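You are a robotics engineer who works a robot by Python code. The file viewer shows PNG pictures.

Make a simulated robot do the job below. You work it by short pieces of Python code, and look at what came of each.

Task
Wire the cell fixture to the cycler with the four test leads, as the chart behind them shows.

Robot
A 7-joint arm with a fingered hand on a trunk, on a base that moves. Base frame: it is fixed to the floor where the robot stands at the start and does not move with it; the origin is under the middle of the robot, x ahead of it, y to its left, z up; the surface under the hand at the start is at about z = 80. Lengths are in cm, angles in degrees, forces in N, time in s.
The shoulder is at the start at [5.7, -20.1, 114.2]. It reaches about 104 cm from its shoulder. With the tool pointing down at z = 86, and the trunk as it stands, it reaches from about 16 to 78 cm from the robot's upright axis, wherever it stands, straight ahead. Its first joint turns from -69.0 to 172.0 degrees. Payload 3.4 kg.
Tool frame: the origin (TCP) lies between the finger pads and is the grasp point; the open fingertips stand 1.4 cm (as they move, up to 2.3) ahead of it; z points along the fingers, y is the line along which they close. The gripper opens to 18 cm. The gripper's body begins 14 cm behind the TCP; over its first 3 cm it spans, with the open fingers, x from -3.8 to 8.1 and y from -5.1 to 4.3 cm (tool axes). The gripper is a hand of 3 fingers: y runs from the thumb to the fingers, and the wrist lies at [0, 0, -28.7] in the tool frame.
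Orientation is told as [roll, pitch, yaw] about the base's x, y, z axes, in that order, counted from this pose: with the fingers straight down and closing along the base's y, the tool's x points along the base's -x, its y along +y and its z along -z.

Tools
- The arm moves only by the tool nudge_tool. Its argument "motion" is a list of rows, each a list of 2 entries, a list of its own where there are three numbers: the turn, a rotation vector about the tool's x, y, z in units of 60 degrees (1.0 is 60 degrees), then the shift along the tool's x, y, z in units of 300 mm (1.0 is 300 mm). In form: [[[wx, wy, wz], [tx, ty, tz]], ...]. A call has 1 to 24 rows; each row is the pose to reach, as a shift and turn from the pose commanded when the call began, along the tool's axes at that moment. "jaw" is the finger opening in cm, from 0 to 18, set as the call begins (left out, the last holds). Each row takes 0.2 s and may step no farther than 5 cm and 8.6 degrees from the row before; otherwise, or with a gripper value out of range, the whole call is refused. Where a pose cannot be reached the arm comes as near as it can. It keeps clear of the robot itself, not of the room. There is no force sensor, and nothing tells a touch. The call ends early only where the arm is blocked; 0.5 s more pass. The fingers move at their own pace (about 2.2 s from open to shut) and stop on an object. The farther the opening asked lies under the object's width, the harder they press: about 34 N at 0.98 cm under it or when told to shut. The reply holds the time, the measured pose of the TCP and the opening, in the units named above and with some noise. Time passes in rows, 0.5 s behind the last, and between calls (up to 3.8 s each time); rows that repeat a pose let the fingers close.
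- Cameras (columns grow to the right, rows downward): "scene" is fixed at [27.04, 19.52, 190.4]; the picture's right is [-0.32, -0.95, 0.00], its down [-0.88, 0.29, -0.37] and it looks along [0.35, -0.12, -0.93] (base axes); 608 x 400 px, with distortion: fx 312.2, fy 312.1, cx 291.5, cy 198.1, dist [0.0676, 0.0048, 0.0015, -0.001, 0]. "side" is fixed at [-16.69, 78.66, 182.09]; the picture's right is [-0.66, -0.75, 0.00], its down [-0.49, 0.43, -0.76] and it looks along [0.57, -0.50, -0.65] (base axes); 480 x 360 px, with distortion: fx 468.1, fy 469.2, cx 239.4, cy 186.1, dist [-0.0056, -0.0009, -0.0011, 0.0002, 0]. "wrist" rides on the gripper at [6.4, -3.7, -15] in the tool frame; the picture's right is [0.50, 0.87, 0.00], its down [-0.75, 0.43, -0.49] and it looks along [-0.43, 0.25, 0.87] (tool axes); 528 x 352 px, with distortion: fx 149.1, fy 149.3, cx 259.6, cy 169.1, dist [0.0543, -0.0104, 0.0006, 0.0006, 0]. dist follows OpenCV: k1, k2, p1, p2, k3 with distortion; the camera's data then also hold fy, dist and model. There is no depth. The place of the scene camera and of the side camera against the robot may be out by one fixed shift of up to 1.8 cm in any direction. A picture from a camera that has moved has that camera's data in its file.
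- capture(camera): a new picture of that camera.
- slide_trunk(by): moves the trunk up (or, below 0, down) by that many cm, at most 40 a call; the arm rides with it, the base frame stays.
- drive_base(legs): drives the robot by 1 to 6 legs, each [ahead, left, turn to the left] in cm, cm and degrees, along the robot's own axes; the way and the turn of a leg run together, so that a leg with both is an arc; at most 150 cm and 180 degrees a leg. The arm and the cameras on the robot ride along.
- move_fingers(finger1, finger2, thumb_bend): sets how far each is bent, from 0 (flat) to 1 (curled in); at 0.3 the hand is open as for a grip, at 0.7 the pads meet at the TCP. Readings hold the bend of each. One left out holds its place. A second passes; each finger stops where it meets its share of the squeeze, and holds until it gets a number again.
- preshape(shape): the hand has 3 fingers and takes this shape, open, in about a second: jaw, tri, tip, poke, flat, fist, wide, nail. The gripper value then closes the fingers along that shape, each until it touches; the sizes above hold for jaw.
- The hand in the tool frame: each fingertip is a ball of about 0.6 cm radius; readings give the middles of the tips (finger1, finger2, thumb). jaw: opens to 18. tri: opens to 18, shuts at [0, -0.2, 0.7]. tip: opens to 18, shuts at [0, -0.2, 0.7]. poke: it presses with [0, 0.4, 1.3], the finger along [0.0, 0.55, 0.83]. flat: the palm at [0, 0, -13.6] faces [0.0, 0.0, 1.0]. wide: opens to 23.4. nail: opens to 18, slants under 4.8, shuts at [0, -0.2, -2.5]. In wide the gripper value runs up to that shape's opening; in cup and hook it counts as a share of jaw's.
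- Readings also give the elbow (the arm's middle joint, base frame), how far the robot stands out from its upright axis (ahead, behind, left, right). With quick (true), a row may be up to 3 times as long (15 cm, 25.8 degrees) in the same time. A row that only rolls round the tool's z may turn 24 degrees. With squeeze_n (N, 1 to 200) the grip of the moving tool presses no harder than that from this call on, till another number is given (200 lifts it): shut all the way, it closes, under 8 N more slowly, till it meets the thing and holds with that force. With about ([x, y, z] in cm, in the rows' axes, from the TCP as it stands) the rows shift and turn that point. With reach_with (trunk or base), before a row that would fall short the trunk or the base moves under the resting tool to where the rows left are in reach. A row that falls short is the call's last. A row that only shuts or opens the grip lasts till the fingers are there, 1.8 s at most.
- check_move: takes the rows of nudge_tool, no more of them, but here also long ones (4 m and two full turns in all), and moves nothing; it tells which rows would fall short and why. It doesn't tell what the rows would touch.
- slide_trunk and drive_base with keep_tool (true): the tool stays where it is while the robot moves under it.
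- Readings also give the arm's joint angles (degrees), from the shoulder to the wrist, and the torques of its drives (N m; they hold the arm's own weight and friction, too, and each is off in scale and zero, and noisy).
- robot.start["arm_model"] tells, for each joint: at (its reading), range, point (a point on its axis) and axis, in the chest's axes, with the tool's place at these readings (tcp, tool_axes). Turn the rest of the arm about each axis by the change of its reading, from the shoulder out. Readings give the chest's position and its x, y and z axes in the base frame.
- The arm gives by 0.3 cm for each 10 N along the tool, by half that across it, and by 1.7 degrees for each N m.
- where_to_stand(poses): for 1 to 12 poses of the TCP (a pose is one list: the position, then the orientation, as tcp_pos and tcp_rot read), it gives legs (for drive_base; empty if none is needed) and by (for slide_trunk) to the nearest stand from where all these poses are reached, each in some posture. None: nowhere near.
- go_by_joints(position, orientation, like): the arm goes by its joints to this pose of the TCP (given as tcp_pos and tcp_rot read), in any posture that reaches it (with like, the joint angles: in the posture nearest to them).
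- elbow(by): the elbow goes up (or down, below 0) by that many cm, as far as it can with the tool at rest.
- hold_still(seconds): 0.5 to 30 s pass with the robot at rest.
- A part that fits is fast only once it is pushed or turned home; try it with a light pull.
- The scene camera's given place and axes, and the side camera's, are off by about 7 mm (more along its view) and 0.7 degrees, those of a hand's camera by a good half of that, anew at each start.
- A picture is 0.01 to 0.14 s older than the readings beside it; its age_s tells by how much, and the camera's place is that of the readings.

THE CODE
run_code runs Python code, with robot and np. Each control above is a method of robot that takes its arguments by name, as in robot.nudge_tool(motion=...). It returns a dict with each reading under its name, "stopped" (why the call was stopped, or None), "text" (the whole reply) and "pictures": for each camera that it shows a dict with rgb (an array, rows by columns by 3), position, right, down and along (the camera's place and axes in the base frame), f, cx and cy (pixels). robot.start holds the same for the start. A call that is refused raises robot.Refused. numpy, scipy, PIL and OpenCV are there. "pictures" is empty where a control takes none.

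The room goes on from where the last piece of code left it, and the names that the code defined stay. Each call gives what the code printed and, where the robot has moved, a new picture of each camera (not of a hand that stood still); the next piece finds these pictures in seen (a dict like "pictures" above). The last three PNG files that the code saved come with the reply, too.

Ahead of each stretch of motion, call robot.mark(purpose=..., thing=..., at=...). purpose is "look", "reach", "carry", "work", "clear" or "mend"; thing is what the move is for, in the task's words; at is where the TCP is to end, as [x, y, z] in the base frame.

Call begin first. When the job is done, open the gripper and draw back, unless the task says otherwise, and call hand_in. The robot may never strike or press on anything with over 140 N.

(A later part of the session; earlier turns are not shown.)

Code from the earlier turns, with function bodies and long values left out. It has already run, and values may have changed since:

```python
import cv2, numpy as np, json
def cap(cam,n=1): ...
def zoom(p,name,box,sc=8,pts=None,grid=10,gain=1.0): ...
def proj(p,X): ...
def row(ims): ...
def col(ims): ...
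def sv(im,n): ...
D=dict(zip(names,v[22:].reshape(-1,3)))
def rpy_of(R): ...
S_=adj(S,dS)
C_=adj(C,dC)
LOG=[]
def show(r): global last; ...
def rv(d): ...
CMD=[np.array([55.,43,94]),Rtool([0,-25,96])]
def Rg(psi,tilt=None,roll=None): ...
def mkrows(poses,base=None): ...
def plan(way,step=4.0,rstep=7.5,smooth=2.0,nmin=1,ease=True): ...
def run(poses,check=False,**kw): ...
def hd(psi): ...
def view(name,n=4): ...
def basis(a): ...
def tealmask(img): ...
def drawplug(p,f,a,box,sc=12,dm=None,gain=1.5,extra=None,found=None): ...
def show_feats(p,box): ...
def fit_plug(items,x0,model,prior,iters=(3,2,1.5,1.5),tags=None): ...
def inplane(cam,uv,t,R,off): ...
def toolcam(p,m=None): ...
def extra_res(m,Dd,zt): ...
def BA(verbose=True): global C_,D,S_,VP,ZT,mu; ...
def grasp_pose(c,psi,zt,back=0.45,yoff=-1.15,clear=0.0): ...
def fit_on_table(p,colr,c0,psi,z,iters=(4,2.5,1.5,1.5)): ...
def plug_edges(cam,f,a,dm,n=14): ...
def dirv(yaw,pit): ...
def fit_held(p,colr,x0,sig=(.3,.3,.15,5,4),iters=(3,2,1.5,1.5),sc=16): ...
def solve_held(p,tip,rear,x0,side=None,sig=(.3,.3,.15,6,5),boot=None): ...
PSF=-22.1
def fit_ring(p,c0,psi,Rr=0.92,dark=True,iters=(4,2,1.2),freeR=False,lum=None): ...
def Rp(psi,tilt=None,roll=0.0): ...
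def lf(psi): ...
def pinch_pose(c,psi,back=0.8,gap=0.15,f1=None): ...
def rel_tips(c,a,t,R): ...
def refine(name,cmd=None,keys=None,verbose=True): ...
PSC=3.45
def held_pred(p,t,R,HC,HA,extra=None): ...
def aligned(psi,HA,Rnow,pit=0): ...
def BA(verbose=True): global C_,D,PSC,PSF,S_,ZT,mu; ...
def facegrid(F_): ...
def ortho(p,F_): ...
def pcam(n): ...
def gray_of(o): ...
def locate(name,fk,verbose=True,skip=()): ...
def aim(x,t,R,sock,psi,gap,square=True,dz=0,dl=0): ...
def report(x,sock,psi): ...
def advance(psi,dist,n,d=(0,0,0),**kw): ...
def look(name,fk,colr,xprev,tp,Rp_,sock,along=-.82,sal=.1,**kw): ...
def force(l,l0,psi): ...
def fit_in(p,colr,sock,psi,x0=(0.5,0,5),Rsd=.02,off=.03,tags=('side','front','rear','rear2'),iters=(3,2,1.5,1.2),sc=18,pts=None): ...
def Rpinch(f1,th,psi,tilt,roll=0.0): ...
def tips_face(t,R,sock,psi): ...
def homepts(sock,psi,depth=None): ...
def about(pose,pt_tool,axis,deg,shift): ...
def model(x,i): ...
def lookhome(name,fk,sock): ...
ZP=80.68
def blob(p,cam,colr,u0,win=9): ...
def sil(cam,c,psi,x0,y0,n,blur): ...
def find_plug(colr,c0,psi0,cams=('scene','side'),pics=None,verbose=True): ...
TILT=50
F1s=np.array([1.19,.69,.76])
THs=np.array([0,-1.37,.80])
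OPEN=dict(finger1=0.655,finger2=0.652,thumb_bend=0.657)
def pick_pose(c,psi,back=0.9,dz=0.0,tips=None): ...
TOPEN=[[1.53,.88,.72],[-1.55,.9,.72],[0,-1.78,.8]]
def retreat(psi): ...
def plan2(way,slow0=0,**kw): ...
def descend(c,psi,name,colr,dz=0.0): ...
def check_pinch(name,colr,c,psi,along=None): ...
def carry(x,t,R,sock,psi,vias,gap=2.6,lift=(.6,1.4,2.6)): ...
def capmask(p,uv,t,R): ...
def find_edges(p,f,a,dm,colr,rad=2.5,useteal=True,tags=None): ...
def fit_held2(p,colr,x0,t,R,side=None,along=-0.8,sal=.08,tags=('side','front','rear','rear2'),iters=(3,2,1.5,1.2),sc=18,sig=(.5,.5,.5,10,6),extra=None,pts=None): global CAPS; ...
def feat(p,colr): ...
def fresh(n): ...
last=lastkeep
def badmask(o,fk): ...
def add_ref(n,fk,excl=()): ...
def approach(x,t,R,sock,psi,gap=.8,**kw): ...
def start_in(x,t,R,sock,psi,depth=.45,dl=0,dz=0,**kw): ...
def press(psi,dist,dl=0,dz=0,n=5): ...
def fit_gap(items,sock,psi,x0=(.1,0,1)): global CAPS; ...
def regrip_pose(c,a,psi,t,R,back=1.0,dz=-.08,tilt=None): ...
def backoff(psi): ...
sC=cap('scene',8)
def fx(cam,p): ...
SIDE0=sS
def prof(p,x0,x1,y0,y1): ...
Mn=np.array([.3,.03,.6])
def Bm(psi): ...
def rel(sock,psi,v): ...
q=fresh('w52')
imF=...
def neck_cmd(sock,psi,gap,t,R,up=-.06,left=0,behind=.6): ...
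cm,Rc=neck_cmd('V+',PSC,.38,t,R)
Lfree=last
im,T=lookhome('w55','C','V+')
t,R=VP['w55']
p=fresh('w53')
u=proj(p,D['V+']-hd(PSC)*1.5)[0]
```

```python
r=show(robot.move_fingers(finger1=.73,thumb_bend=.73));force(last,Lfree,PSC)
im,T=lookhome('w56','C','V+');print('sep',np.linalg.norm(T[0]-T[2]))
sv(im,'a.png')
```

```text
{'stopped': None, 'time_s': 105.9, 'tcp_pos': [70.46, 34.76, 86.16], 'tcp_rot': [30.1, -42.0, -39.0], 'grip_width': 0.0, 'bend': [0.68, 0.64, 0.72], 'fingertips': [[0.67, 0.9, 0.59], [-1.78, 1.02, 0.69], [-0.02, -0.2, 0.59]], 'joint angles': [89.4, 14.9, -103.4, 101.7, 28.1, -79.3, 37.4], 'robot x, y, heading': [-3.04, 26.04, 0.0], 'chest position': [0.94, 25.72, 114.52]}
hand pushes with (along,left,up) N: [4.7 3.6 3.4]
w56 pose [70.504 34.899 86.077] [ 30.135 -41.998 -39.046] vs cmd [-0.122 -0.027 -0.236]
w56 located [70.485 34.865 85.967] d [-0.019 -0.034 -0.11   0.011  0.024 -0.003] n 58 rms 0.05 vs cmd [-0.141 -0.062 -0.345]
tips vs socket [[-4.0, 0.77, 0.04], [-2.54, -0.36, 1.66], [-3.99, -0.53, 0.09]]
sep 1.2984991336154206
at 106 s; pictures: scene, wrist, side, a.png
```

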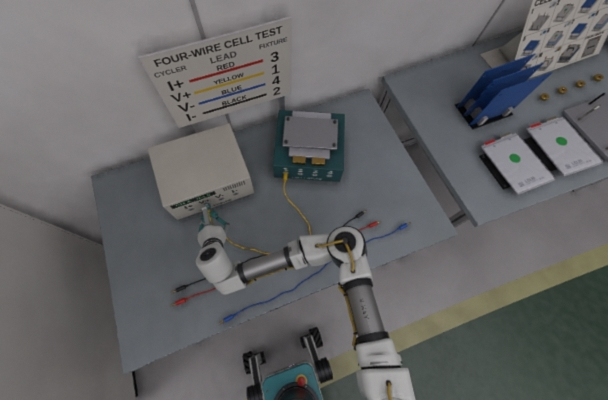

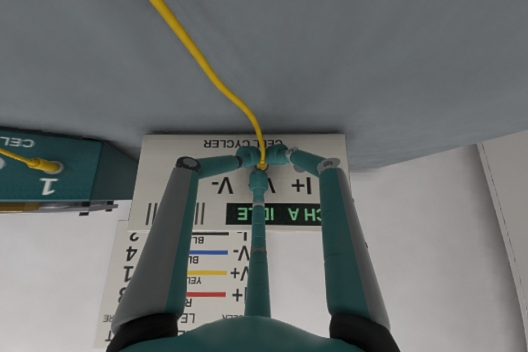

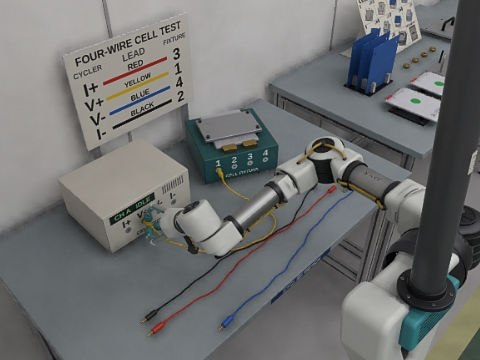

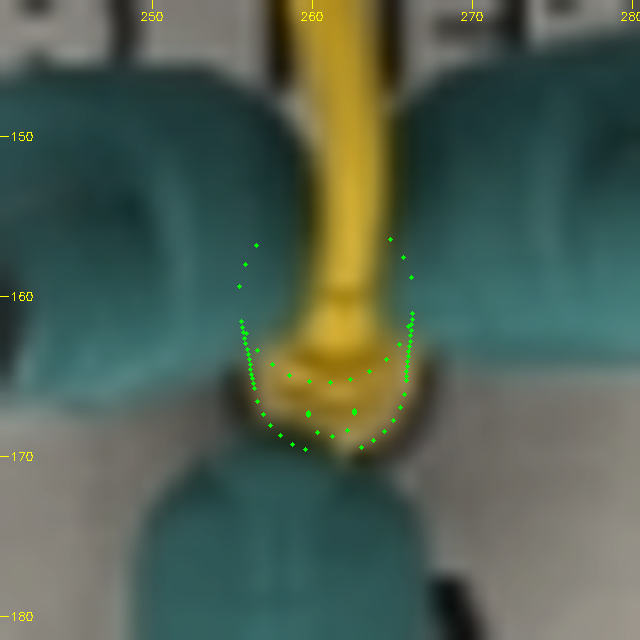

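```python
robot.mark(purpose='work',thing='yellow test lead, press plug home in V+',at=(CMD[0]+hd(PSC)*.6).tolist())
r=press(PSC,1.15,dl=-.15,dz=-.05,n=4);force(last,Lfree,PSC)
im2,T=lookhome('w57','C','V+');print('sep',np.linalg.norm(T[0]-T[2]))
sv(row([im,im2]),'a.png')
```

```text
{'stopped': None, 'time_s': 107.3, 'tcp_pos': [71.49, 34.89, 85.96], 'tcp_rot': [29.9, -42.0, -38.7], 'grip_width': 0.0, 'bend': [0.71, 0.64, 0.7], 'fingertips': [[0.8, -0.53, 0.39], [-1.78, 1.02, 0.69], [0.02, -0.56, 0.77]], 'joint angles': [90.3, 14.4, -104.1, 99.9, 29.0, -77.5, 37.1], 'robot x, y, heading': [-3.04, 26.06, 0.0], 'chest position': [1.14, 25.71, 114.28]}
cmd [71.782 34.843 86.262] [ 30.307 -41.986 -39.126] err [-0.292  0.047 -0.302] [-0.407 -0.014  0.426] tq [29.18, -0.42, 13.42, -1.3, -3.59, 0.17, -0.13]
hand pushes with (along,left,up) N: [8.3 2.1 5.3]
w57 pose [71.495 34.889 85.826] [ 29.952 -42.012 -38.759] vs cmd [-0.287  0.046 -0.437]
w57 located [71.414 34.884 85.792] d [-0.081 -0.005 -0.034  0.056  0.     0.007] n 44 rms 0.05 vs cmd [-0.368  0.041 -0.471]
tips vs socket [[-3.78, -0.44, -0.62], [-1.61, -0.38, 1.49], [-3.07, -0.86, -0.36]]
sep 0.8681589716175278
at 107 s; pictures: scene, wrist, side, a.png
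```

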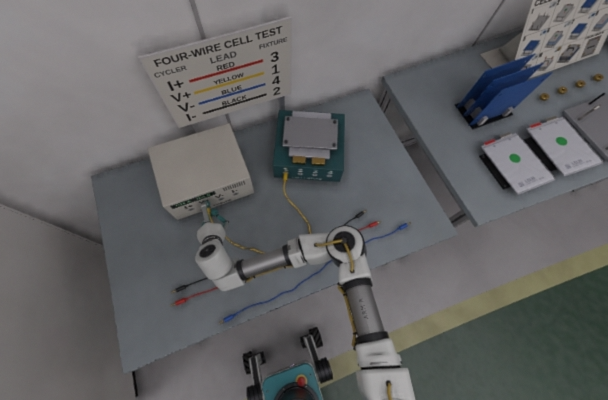

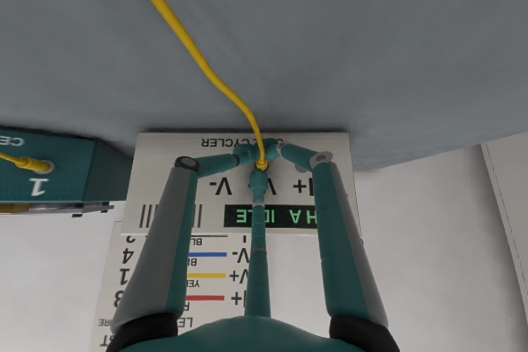

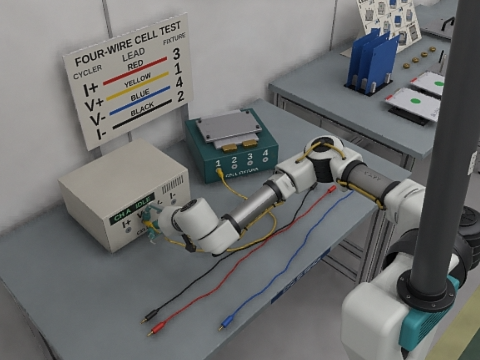

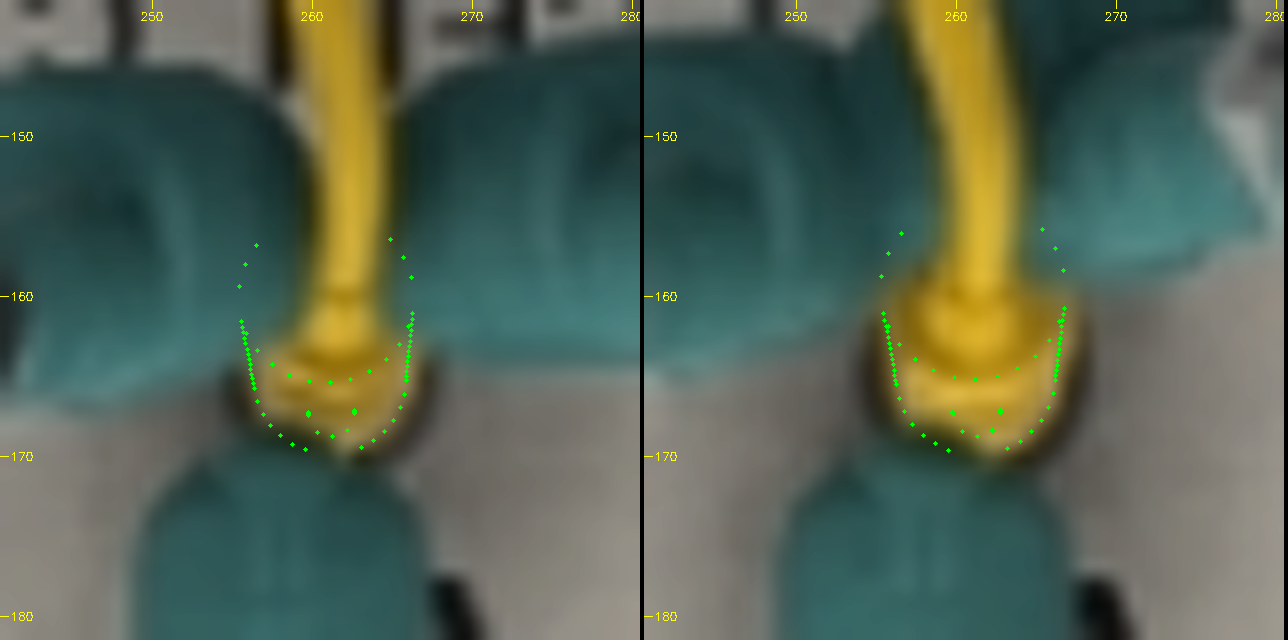

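```python
sC2=cap('scene',8);sS2=cap('side',8);rs=[]
for cam,pp in((C_,(sC,sC2)),(S_,(SIDE0,sS2))):
    r_=[]
    for p in pp:
        q=fx(cam,p);u=proj(q,D['V+']-hd(PSC)*1.5)[0];r_.append(drawplug(q,D['V+'],hd(PSC),(u[0]-15,u[1]-12,u[0]+15,u[1]+12),20,gain=1.3))
    rs.append(row(r_))
sv(col(rs),'a.png')
for i in range(59,len(LOG)):
    l=LOG[i];print(i,l['time_s'],l['bend'],l['fingertips'],l['grip_width'])
print(robot.start['text'] if 'text' in robot.start else robot.start.keys())
```

```text
59 88.6 [0.65, 0.65, 0.65] [[1.59, 0.87, 0.71], [-1.68, 0.93, 0.85], [-0.02, -1.73, 0.62]] 1.59
60 89.6 [0.65, 0.65, 0.65] [[1.59, 0.87, 0.71], [-1.51, 0.78, 0.64], [-0.02, -1.73, 0.62]] 1.59
61 90.6 [0.7, 0.62, 0.71] [[0.6, 0.73, 0.48], [-1.97, 1.24, 0.74], [-0.03, -0.27, 0.57]] 0.0
62 91.5 [0.7, 0.63, 0.71] [[0.66, 0.51, 0.59], [-1.87, 1.12, 0.76], [-0.05, -0.51, 0.64]] 0.0
63 92.6 [0.71, 0.62, 0.72] [[0.64, 0.04, 0.46], [-2.14, 1.32, 0.67], [0.0, -0.3, 0.64]] 0.0
64 93.2 [0.71, 0.62, 0.72] [[0.64, 0.04, 0.46], [-2.09, 1.3, 0.77], [0.0, -0.3, 0.64]] 0.0
65 94.6 [0.66, 0.6, 0.64] [[1.6, 0.6, 0.55], [-2.27, 1.72, 0.78], [-0.02, -1.91, 0.74]] 1.47
66 96.0 [0.65, 0.65, 0.65] [[1.49, 0.83, 0.64], [-1.53, 0.87, 0.72], [0.05, -1.84, 0.64]] 1.55
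67 98.1 [0.65, 0.65, 0.65] [[1.49, 0.83, 0.64], [-1.53, 0.87, 0.72], [0.05, -1.84, 0.64]] 1.55
68 99.3 [0.65, 0.65, 0.65] [[1.49, 0.83, 0.64], [-1.51, 0.94, 0.76], [0.05, -1.84, 0.64]] 1.55
69 100.6 [0.7, 0.64, 0.72] [[0.59, 0.02, 0.55], [-1.58, 1.21, 0.85], [0.02, -0.1, 0.61]] 0.02
70 102.2 [0.71, 0.62, 0.72] [[0.59, 0.02, 0.55], [-2.14, 1.23, 0.92], [0.07, 0.04, 0.56]] 0.02
71 103.2 [0.71, 0.68, 0.71] [[0.48, -0.02, 0.43], [-1.57, -0.44, 0.47], [0.03, -0.43, 0.6]] 0.02
72 104.2 [0.66, 0.64, 0.66] [[1.38, 0.9, 0.76], [-1.87, 1.1, 0.81], [-0.03, -1.57, 0.73]] 1.27
73 104.9 [0.66, 0.64, 0.66] [[1.38, 0.9, 0.76], [-1.78, 1.02, 0.69], [-0.03, -1.57, 0.73]] 1.27
74 105.9 [0.68, 0.64, 0.72] [[0.67, 0.9, 0.59], [-1.78, 1.02, 0.69], [-0.02, -0.2, 0.59]] 0.0
75 107.3 [0.71, 0.64, 0.7] [[0.8, -0.53, 0.39], [-1.78, 1.02, 0.69], [0.02, -0.56, 0.77]] 0.0
time_s: 0.0
tcp_pos: [41.42, -16.03, 118.54]
tcp_rot: [0.0, 0.1, 0.0]
grip_width: 17.98
shape: jaw
bend: [0.3, 0.3, 0.3]
fingertips: [[8.33, 4.73, 0.69], [-8.37, 4.78, 0.68], [-0.03, -9.61, 0.76]]
joint angles: [-3.3, 147.1, 32.8, 102.6, -33.4, 87.3, 124.3]
joint torques: [10.98, 5.68, 4.51, -6.77, 0.69, 0.09, -0.05]
elbow: [14.55, -39.77, 146.47]
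trunk travel left (down, up): [-25.0, 29.2]
robot x, y, heading: [0.3, -0.41, -0.0]
stands out: [50.7, 25.5, 23.6, 48.6]
chest position: [3.99, -0.36, 114.38]
chest axes: [[0.992, 0.0005, -0.1261], [0.0, 1.0, 0.0039], [0.1261, -0.0039, 0.992]]
at 107 s; pictures: a.png
```

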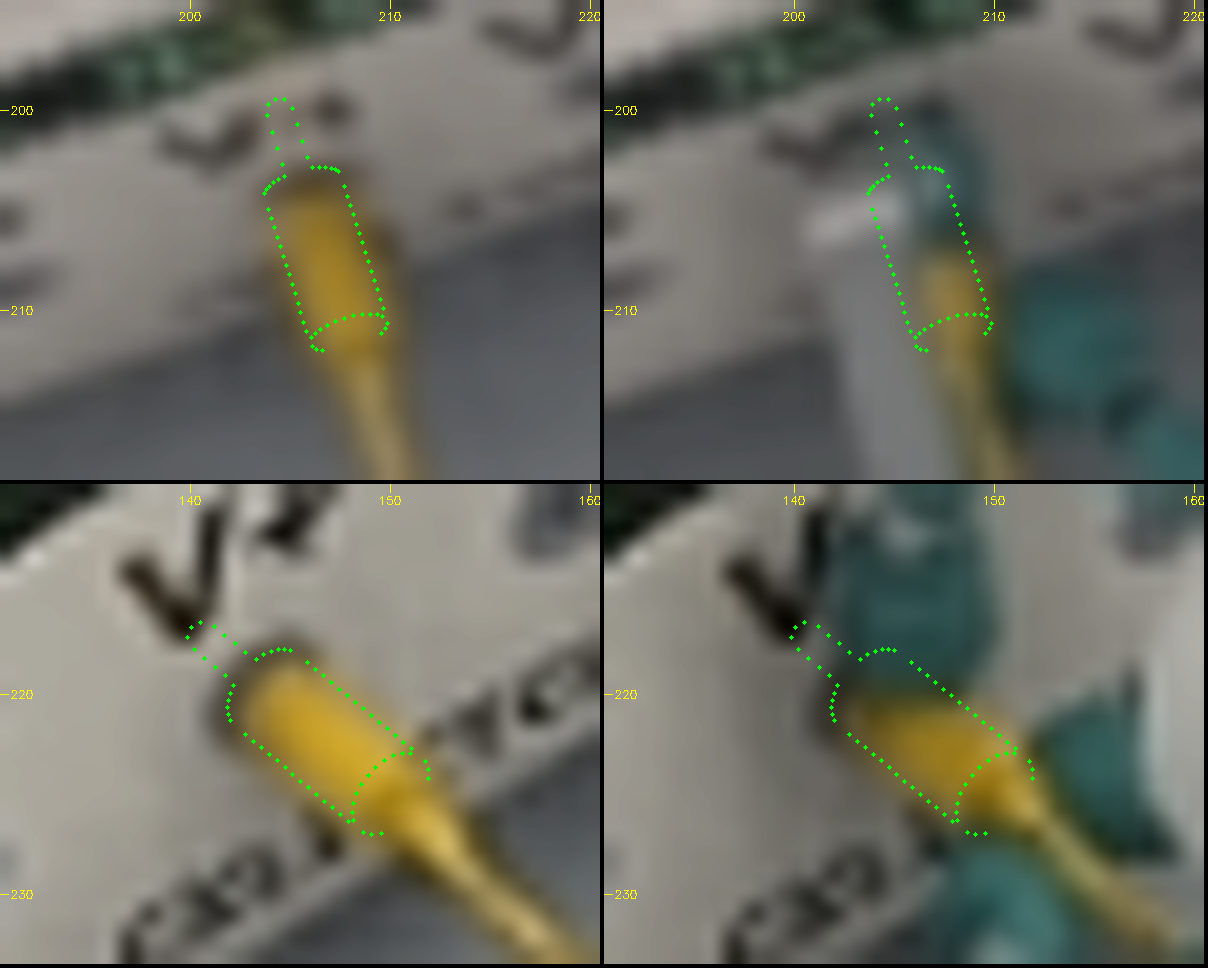

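```python
CT=65;MC=np.array([0,0,.65])
def cage_cmd(sock,psi,gap,off,dR,up=-.08,left=0,behind=.42):
    Rs=Rpinch(F1s,THs,psi,CT);t2=rel(sock,psi,[-3-gap-behind,left,up])-Rs@MC
    return t2-off,dR.T@Rs
off55=VP['w55'][0]-np.array([70.626,34.926,86.312]);dR55=VP['w55'][1]@Rc.T
cm2,Rc2=cage_cmd('V+',PSC,.38,off55,dR55);print(cm2,rpy_of(Rc2))
b=CMD[0].copy()
ps=plan([(cm2,Rc2)],step=2,rstep=6)
run(ps,check=True)
print(last['elbow'])
robot.mark(purpose='mend',thing='yellow test lead, cage the neck at V+ with three fingers',at=cm2.tolist())
r=run([(b-hd(PSC)*.8,Rc)])
r=show(robot.move_fingers(**OPEN))
r=run(plan([(cm2,Rc2)],step=2,rstep=6),squeeze_n=34);Lfree=last;print(last['elbow'])
im,T=lookhome('w58','C','V+');t,R=VP['w58'];print('centre',(t+R@MC-D['V+'])@Bm(PSC).T)
sv(im,'a.png')
```

```text
[70.482 35.07  85.738] [ 46.487 -52.011 -51.017]
every row is in reach
fingertips at the last pose, as now bent (base frame): [[70.5, 35.0, 84.8], [72.0, 35.2, 87.3], [71.1, 34.6, 85.1]]
[39.97, -0.79, 108.84]
{'stopped': None, 'time_s': 108.1, 'tcp_pos': [71.38, 34.65, 85.73], 'tcp_rot': [30.0, -42.0, -39.2], 'grip_width': 0.0, 'bend': [0.71, 0.64, 0.71], 'fingertips': [[0.57, -0.33, 0.48], [-1.78, 1.02, 0.69], [-0.02, -0.44, 0.54]], 'joint angles': [90.2, 14.9, -104.1, 100.9, 28.4, -78.3, 37.6], 'robot x, y, heading': [-3.02, 26.04, 0.0], 'chest position': [1.34, 25.77, 114.38]}
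cmd [70.984 34.797 86.262] [ 30.307 -41.986 -39.126] err [ 0.396 -0.147 -0.532] [-0.307 -0.014 -0.074] tq [28.08, -3.64, 13.14, 2.98, -2.99, 0.3, -0.03]
{'stopped': None, 'time_s': 109.0, 'tcp_pos': [70.95, 34.89, 86.29], 'tcp_rot': [30.4, -42.1, -39.2], 'grip_width': 1.72, 'bend': [0.64, 0.65, 0.65], 'fingertips': [[1.63, 1.01, 0.84], [-1.47, 0.94, 0.7], [0.02, -1.87, 0.88]], 'joint angles': [90.3, 14.9, -103.8, 101.2, 28.5, -78.3, 37.6], 'robot x, y, heading': [-3.04, 26.04, 0.0], 'chest position': [1.02, 25.8, 114.37]}
{'stopped': None, 'time_s': 110.3, 'tcp_pos': [70.5, 35.09, 85.77], 'tcp_rot': [46.8, -52.0, -51.4], 'grip_width': 1.52, 'bend': [0.65, 0.65, 0.65], 'fingertips': [[1.52, 0.86, 0.72], [-1.47, 0.94, 0.7], [0.02, -1.87, 0.88]], 'joint angles': [85.2, 14.8, -110.1, 101.6, 6.4, -81.5, 47.4], 'robot x, y, heading': [-3.03, 26.04, 0.0], 'chest position': [1.01, 25.8, 114.37]}
cmd [70.482 35.07  85.738] [ 46.487 -52.011 -51.017] err [0.018 0.02  0.032] [ 0.313  0.011 -0.383] tq [21.7, -1.01, 8.61, 1.65, -1.08, -0.22, -0.07]
[39.45, -1.15, 105.28]
w58 pose [70.441 35.066 85.709] [ 46.796 -51.982 -51.446] vs cmd [-0.041 -0.005 -0.029]
w58 located [70.484 35.051 85.633] d [ 0.043 -0.015 -0.076  0.107  0.02   0.044] n 66 rms 0.05 vs cmd [ 0.002 -0.019 -0.105]
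tips vs socket [[-4.07, 1.35, -0.91], [-3.01, -0.09, 1.49], [-4.01, -1.77, -1.03]]
code26:5: RuntimeWarning: invalid value encountered in arccos
  ph=np.arccos(R/d)
Traceback (most recent call last):
  File "code97", line 15, in <module>
    im,T=lookhome('w58','C','V+');t,R=VP['w58'];print('centre',(t+R@MC-D['V+'])@Bm(PSC).T)
         ~~~~~~~~^^^^^^^^^^^^^^^^
  File "code60", line 6, in lookhome
    return drawplug(p,*homepts(sock,psi),(u[0]-20,u[1]-20,u[0]+20,u[1]+20),16,gain=1.3),T
           ~~~~~~~~^^^^^^^^^^^^^^^^^^^^^^^^^^^^^^^^^^^^^^^^^^^^^^^^^^^^^^^^^^^^^^^^^^^^
  File "code17", line 30, in drawplug
    for q in proj(p,P): cv2.circle(im,(int((q[0]-int(box[0])+.5)*sc),int((q[1]-int(box[1])+.5)*sc)),2,(0,255,0),-1)
                                       ~~~^^^^^^^^^^^^^^^^^^^^^^^^^^
ValueError: cannot convert float NaN to integer
at 110 s; pictures: scene, wrist, side
```

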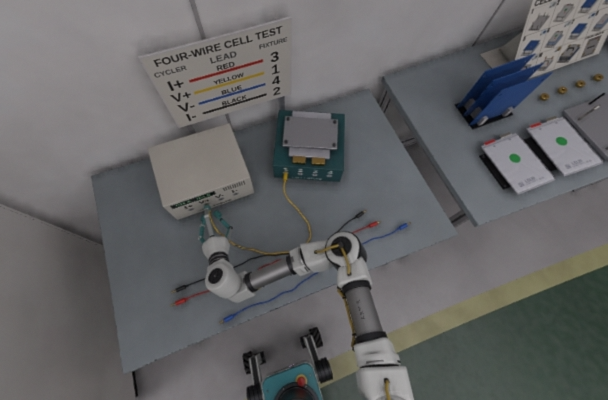

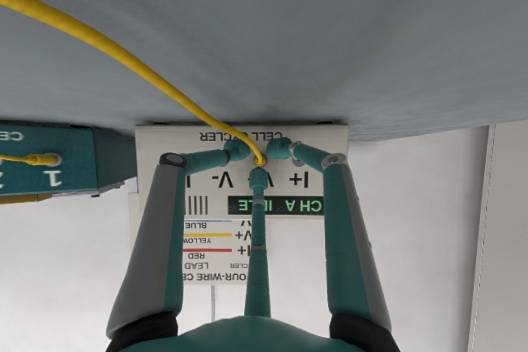

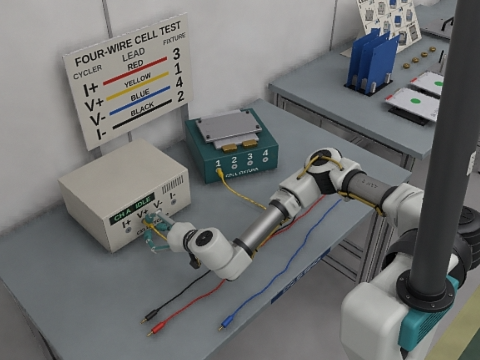

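```python
def lookax(name,fk,sock,new=True):
    psi=PSC if fk=='C' else PSF
    if new: view(name);locate(name,fk)
    p=pcam(name);t,R=VP[name];T=tips_face(t,R,sock,psi);print('centre',((t+R@MC-D[sock])@Bm(psi).T).round(2))
    u=proj(p,D[sock]-hd(psi)*3.4)[0]
    return zoom(p,None,(u[0]-24,u[1]-22,u[0]+24,u[1]+22),13,gain=1.3,pts=np.vstack([u[None],proj(p,D[sock]+T@Bm(psi))])),T
im,T=lookax('w58','C','V+',new=False)
robot.mark(purpose='work',thing='yellow test lead, press plug home in V+',at=(CMD[0]+hd(PSC)*.5).tolist())
r=show(robot.move_fingers(finger1=.72,finger2=.695,thumb_bend=.707));force(last,Lfree,PSC)
im2,T=lookax('w59','C','V+')
sv(row([im,im2]),'a.png')
```

```text
tips vs socket [[-4.07, 1.35, -0.91], [-3.01, -0.09, 1.49], [-4.01, -1.77, -1.03]]
centre [-3.79 -0.16 -0.07]
{'stopped': None, 'time_s': 111.4, 'tcp_pos': [70.5, 35.19, 85.89], 'tcp_rot': [47.0, -52.1, -51.6], 'grip_width': 0.0, 'bend': [0.7, 0.67, 0.7], 'fingertips': [[0.54, 0.21, 0.57], [-1.16, 0.45, 0.89], [0.07, -0.74, 0.81]], 'joint angles': [85.1, 14.7, -110.1, 101.6, 6.3, -81.6, 47.5], 'robot x, y, heading': [-3.03, 26.04, 0.0], 'chest position': [1.04, 25.83, 114.4]}
hand pushes with (along,left,up) N: [ 2.6 -0.5 -2.2]
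w59 pose [70.451 35.136 85.862] [ 46.984 -52.087 -51.592] vs cmd [-0.031  0.066  0.124]
w59 located [70.433 35.145 85.754] d [-0.018  0.009 -0.108  0.067  0.007  0.03 ] n 54 rms 0.05 vs cmd [-0.049  0.075  0.016]
tips vs socket [[-4.05, 0.39, -0.25], [-3.1, -0.26, 1.07], [-3.88, -0.67, -0.41]]
centre [-3.83 -0.06  0.05]
at 111 s; pictures: scene, wrist, side, a.png
```

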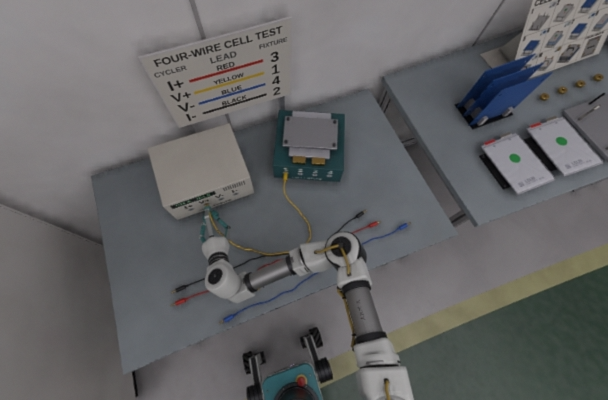

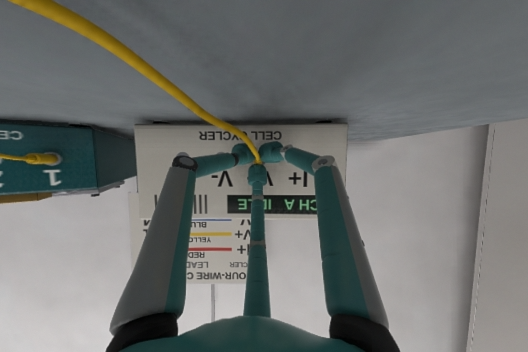

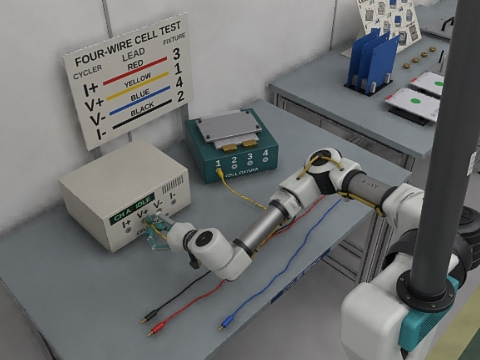

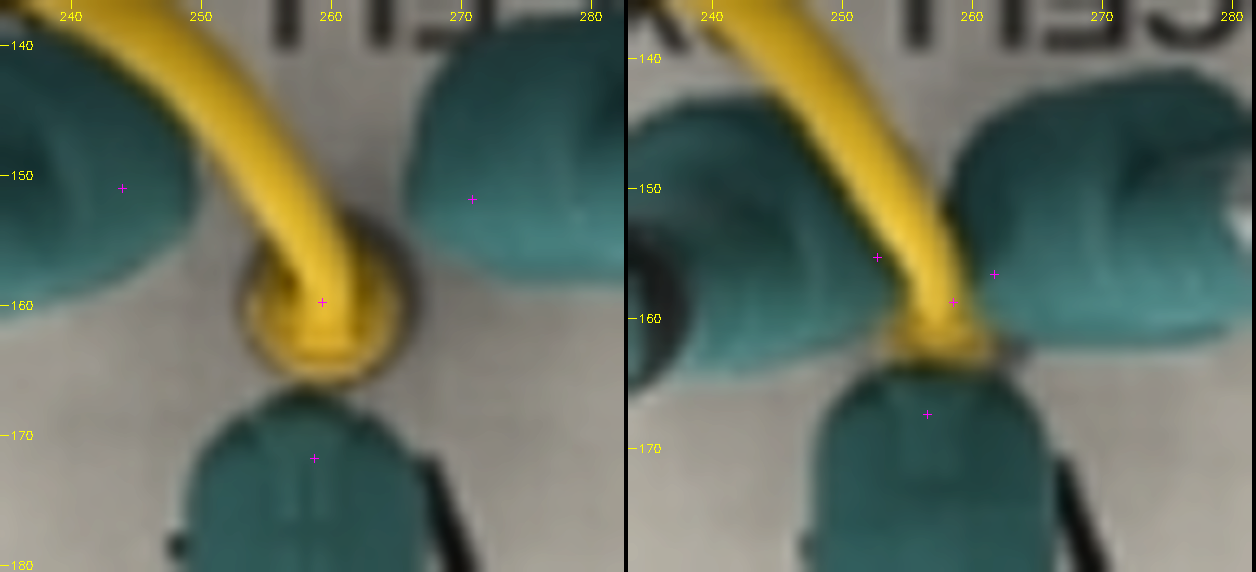

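```python
r=press(PSC,1.2,dl=.08,dz=0,n=4);force(last,Lfree,PSC)
im3,T=lookax('w60','C','V+')
sv(row([im2,im3]),'a.png')
```

```text
{'stopped': None, 'time_s': 112.8, 'tcp_pos': [70.94, 35.23, 85.8], 'tcp_rot': [46.7, -51.9, -51.3], 'grip_width': 0.0, 'bend': [0.7, 0.67, 0.7], 'fingertips': [[0.5, 0.19, 0.47], [-1.13, 0.68, 0.77], [0.07, -0.74, 0.81]], 'joint angles': [85.8, 14.2, -110.5, 100.3, 7.3, -80.5, 47.6], 'robot x, y, heading': [-3.04, 26.04, 0.0], 'chest position': [0.85, 25.82, 114.3]}
cmd [71.675 35.22  85.738] [ 46.487 -52.011 -51.017] err [-0.735  0.01   0.062] [ 0.213  0.111 -0.283] tq [25.29, 1.35, 10.3, -3.05, -1.61, -0.13, -0.14]
hand pushes with (along,left,up) N: [14.4  1.6 -1.2]
w60 pose [70.961 35.292 85.739] [ 46.727 -51.917 -51.278] vs cmd [-0.714  0.073  0.001]
w60 located [70.939 35.306 85.683] d [-0.022  0.014 -0.055  0.009  0.021 -0.037] n 48 rms 0.07 vs cmd [-0.736  0.087 -0.054]
tips vs socket [[-3.62, 0.49, -0.26], [-2.65, 0.08, 1.12], [-3.37, -0.54, -0.48]]
centre [-3.32  0.07 -0.02]
at 113 s; pictures: scene, wrist, side, a.png
```

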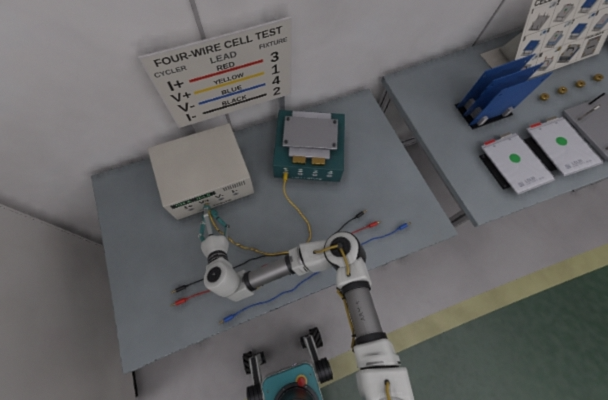

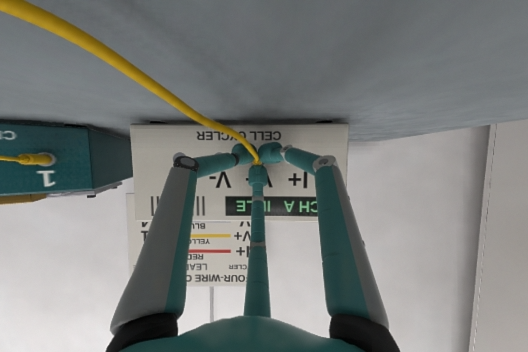

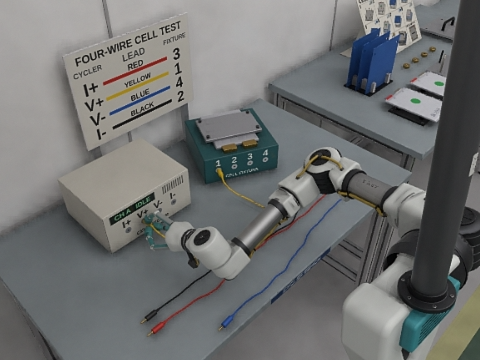

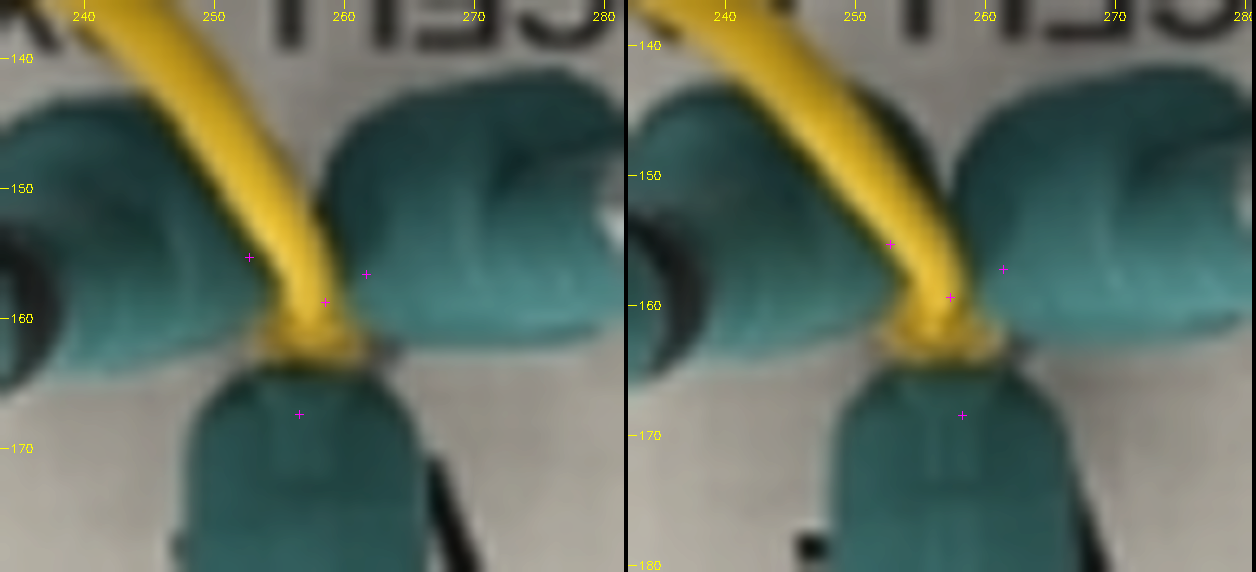

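```python
r=press(PSC,.3,n=1);force(last,Lfree,PSC)
im3,T=lookax('w61','C','V+')
robot.mark(purpose='work',thing='yellow test lead, light pull at V+',at=CMD[0].tolist())
r=advance(PSC,-1.3,2);force(last,Lfree,PSC)
im4,T=lookax('w62','C','V+')
sv(row([im3,im4]),'a.png')
```

```text
{'stopped': None, 'time_s': 113.3, 'tcp_pos': [70.96, 35.25, 85.8], 'tcp_rot': [46.7, -51.9, -51.3], 'grip_width': 0.0, 'bend': [0.7, 0.67, 0.7], 'fingertips': [[0.5, 0.19, 0.47], [-1.13, 0.68, 0.77], [0.07, -0.74, 0.81]], 'joint angles': [85.7, 14.1, -110.5, 100.1, 7.3, -80.3, 47.6], 'robot x, y, heading': [-3.04, 26.04, 0.0], 'chest position': [0.81, 25.67, 114.36]}
cmd [71.975 35.237 85.738] [ 46.487 -52.011 -51.017] err [-1.015  0.013  0.062] [ 0.213  0.111 -0.283] tq [26.52, 1.99, 11.35, -5.63, -1.64, -0.03, -0.19]
hand pushes with (along,left,up) N: [22.   2.6 -2.6]
w61 pose [70.981 35.309 85.734] [ 46.735 -51.912 -51.276] vs cmd [-0.994  0.072 -0.004]
w61 located [70.962 35.319 85.676] d [-0.019  0.01  -0.058  0.01   0.019 -0.015] n 50 rms 0.06 vs cmd [-1.013  0.082 -0.062]
tips vs socket [[-3.59, 0.5, -0.26], [-2.63, 0.1, 1.11], [-3.34, -0.53, -0.49]]
centre [-3.3   0.08 -0.03]
{'stopped': None, 'time_s': 114.2, 'tcp_pos': [70.68, 35.12, 85.81], 'tcp_rot': [47.1, -52.0, -51.6], 'grip_width': 0.0, 'bend': [0.7, 0.66, 0.7], 'fingertips': [[0.38, 0.44, 0.58], [-1.35, 0.82, 1.02], [-0.01, -0.64, 0.83]], 'joint angles': [85.4, 14.5, -110.4, 101.1, 6.4, -81.3, 47.8], 'robot x, y, heading': [-3.01, 26.05, 0.0], 'chest position': [1.05, 25.92, 114.38]}
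cmd [70.677 35.162 85.738] [ 46.487 -52.011 -51.017] err [ 0.003 -0.042  0.072] [ 0.613  0.011 -0.583] tq [19.93, -0.35, 7.58, 2.1, -0.3, -0.17, -0.03]
hand pushes with (along,left,up) N: [-1.4 -0.7 -2.2]
w62 pose [70.715 35.155 85.764] [ 47.141 -52.096 -51.686] vs cmd [ 0.038 -0.007  0.026]
w62 located [70.682 35.187 85.617] d [-0.033  0.031 -0.147 -0.019  0.008 -0.013] n 52 rms 0.06 vs cmd [ 0.006  0.025 -0.121]
tips vs socket [[-3.68, 0.53, -0.16], [-2.58, -0.02, 1.19], [-3.56, -0.6, -0.44]]
centre [-3.58 -0.04 -0.09]
at 114 s; pictures: scene, wrist, side, a.png
```

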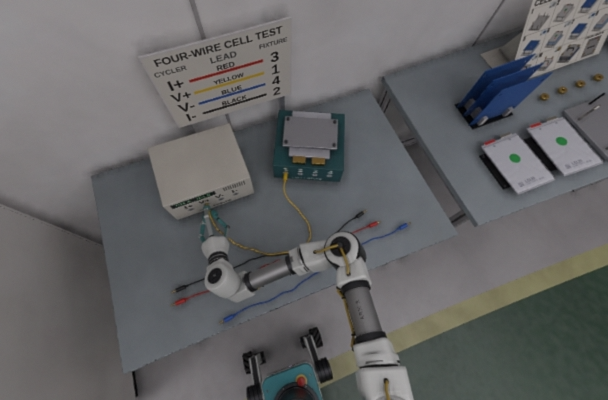

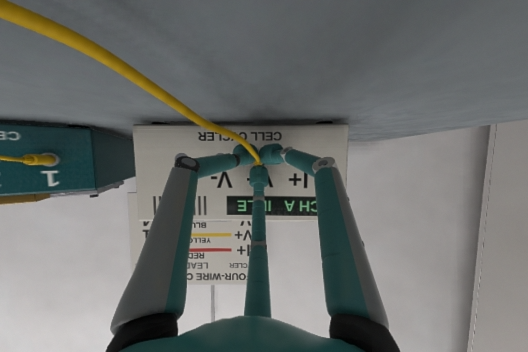

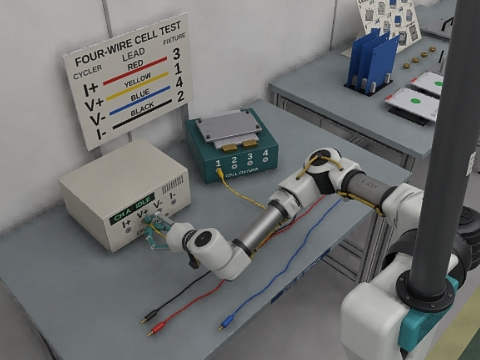

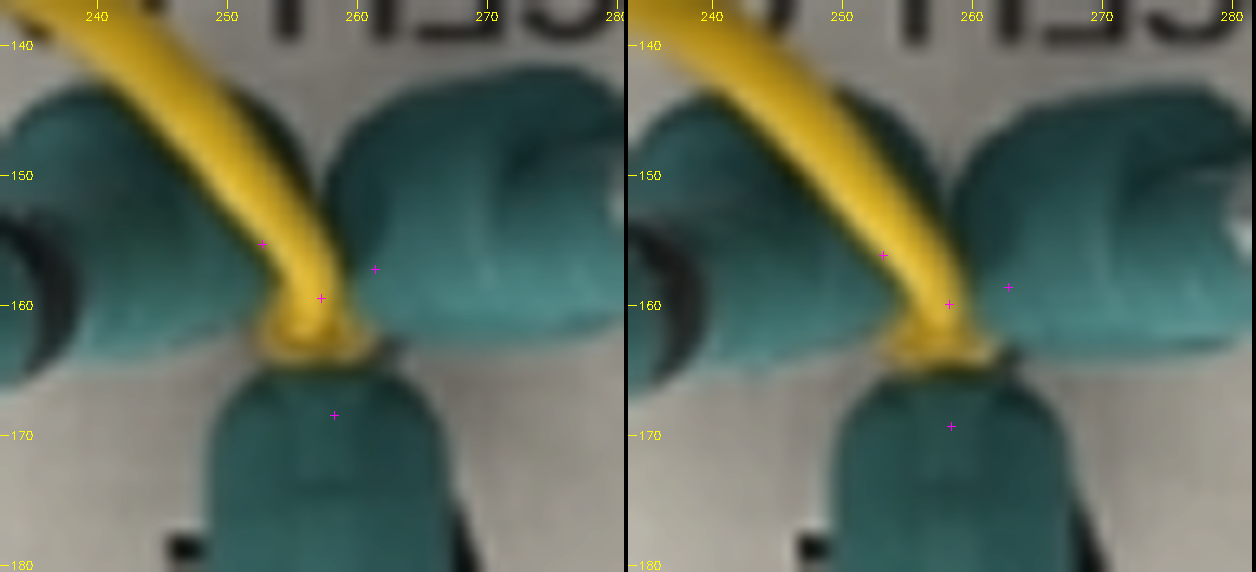

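```python
def leave(sock,psi,off=np.zeros(3)):
    Rn=Rpinch(F1s,THs,psi,50);hov=rel(sock,psi,[-4.5,0,5.45])-Rn@Mn-off
    b=(CMD[0].copy(),CMD[1].copy())
    return [about(b,MC,lf(psi),4,-hd(psi)*.35+[0,0,1.8]),(hov,Rn)]
w=leave('V+',PSC);print([rpy_of(x[1]) for x in w])
robot.mark(purpose='clear',thing='yellow test lead in V+',at=w[-1][0].tolist())
r=show(robot.move_fingers(**OPEN))
r=run(plan(w,step=2.4,rstep=7,smooth=.6))
view('w63',6);p=locate('w63','C');t,R=VP['w63']
x,im,c_,a_=fit_gap([(p,'y')],'V+',PSC)
ims=[]
for n in('w52','w63'):
    p=fresh(n);u=proj(p,D['V+']-hd(PSC)*1.5)[0];ims.append(drawplug(p,D['V+'],hd(PSC),(u[0]-14,u[1]-17,u[0]+14,u[1]+15),20,gain=1.3))
sv(row(ims),'a.png')
```

```text
[array([ 41.474, -49.567, -47.131]), array([ 30.184, -41.969, -38.968])]
{'stopped': None, 'time_s': 115.5, 'tcp_pos': [70.67, 35.13, 85.68], 'tcp_rot': [47.0, -51.9, -51.5], 'grip_width': 1.61, 'bend': [0.65, 0.66, 0.65], 'fingertips': [[1.34, 0.99, 0.59], [-1.21, 0.68, 1.04], [0.0, -1.77, 0.77]], 'joint angles': [85.4, 14.5, -110.3, 101.3, 6.5, -81.4, 47.7], 'robot x, y, heading': [-3.03, 26.04, 0.0], 'chest position': [1.02, 25.88, 114.38]}
{'stopped': None, 'time_s': 116.9, 'tcp_pos': [70.17, 35.01, 91.41], 'tcp_rot': [30.1, -41.9, -39.0], 'grip_width': 1.55, 'bend': [0.65, 0.65, 0.65], 'fingertips': [[1.59, 0.9, 0.72], [-1.53, 0.89, 0.76], [0.0, -1.77, 0.77]], 'joint angles': [94.1, 15.4, -100.4, 104.8, 33.5, -82.0, 35.6], 'robot x, y, heading': [-3.03, 26.04, 0.0], 'chest position': [1.05, 25.88, 114.43]}
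cmd [70.058 35.01  91.457] [ 30.184 -41.969 -38.968] err [ 0.112  0.    -0.047] [-0.084  0.069 -0.032] tq [23.47, -1.32, 9.82, 0.2, -1.03, 0.02, -0.1]
w63 pose [70.125 35.007 91.376] [ 30.12  -41.863 -39.003] vs cmd [ 0.066 -0.003 -0.08 ]
w63 located [70.107 35.046 91.328] d [-0.018  0.039 -0.049  0.035  0.048  0.061] n 38 rms 0.06 vs cmd [ 0.048  0.036 -0.129]
GAP,yaw,pitch,R,off [ 0.033 -0.132  0.718  0.623 -0.001 -0.001] sd [0.076 0.456 0.769 0.009 0.012 0.02 ] n 57 cost 9.2
at 117 s; pictures: scene, wrist, side, a.png
```

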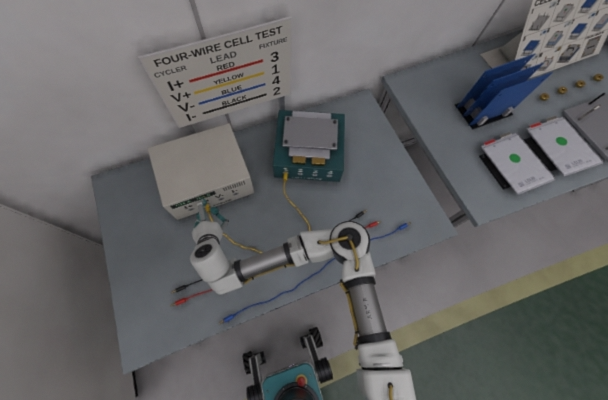

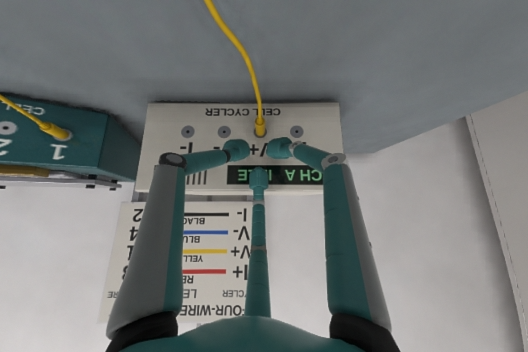

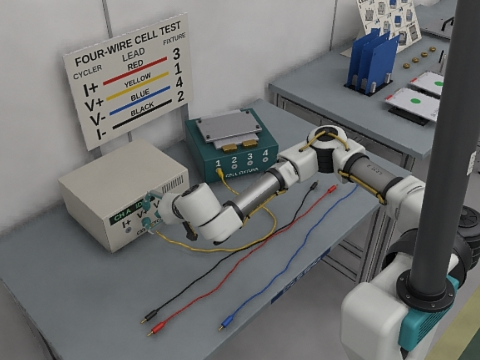

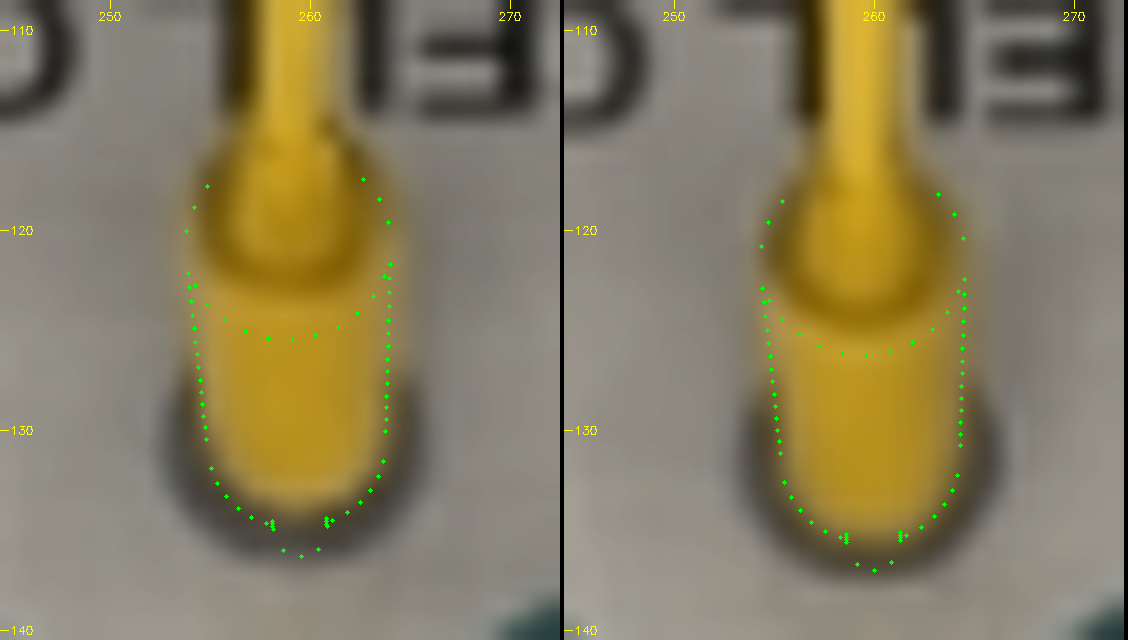

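```python
cK,psK,im=find_plug('k',np.array([49.68,50.63,ZP]),95)
sv(im,'b.png')
c0=np.array([49.68,50.63,ZP]);ps0=95
if np.linalg.norm(cK-c0)>.8: c0,ps0=cK+hd(psK)*.3,psK
tg,Rg_=pick_pose(c0,ps0,tips=TOPEN);hov=tg+[0,0,4.5]-hd(ps0)*.8
ps=plan([(np.array([63,40,91.5]),Rpinch(F1s,THs,35,TILT)),(hov+[1,-.6,1.6],Rpinch(F1s,THs,ps0-6,TILT)),(hov,Rg_)],step=4.5,rstep=8,smooth=3)
print(len(ps));txt=run(ps,check=True)
if 'every row is in reach' in txt:
    robot.mark(purpose='reach',thing='black test lead, cycler-end plug',at=tg.tolist())
    r=run(ps,squeeze_n=16)
    p=view('w64',6);c,psi,im=fit_on_table(p,'k',c0,ps0,ZP);sv(im,'a.png')
```

```text
k plug at [49.621 50.594 80.68 ] heading 95.6 ncc 0.819
13
every row is in reach
fingertips at the last pose, as now bent (base frame): [[48.3, 48.8, 85.2], [49.7, 50.5, 87.3], [51.4, 48.9, 85.2]]
{'stopped': None, 'time_s': 120.0, 'tcp_pos': [49.81, 48.97, 86.58], 'tcp_rot': [30.0, -42.0, 53.0], 'grip_width': 1.54, 'bend': [0.65, 0.65, 0.65], 'fingertips': [[1.59, 0.9, 0.72], [-1.53, 0.89, 0.76], [0.0, -1.77, 0.77]], 'joint angles': [126.2, 4.6, -145.9, 108.7, 67.5, 19.2, -27.9], 'robot x, y, heading': [-2.81, 26.2, -0.4], 'chest position': [0.95, 25.86, 114.62]}
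cmd [49.821 48.794 86.42 ] [ 30.184 -41.969  52.726] err [-0.011  0.176  0.16 ] [-0.184 -0.031  0.274] tq [21.7, 2.16, 5.14, -3.66, -0.24, 0.59, -0.06]
w64 pose [49.813 48.931 86.568] [ 30.044 -41.974  52.995] vs cmd [-0.008  0.137  0.148]
plug [49.727 50.379 95.04 ] sd [0.01  0.032 0.356] n 68 cost 18.7
at 120 s; pictures: scene, wrist, side, b.png, a.png
```

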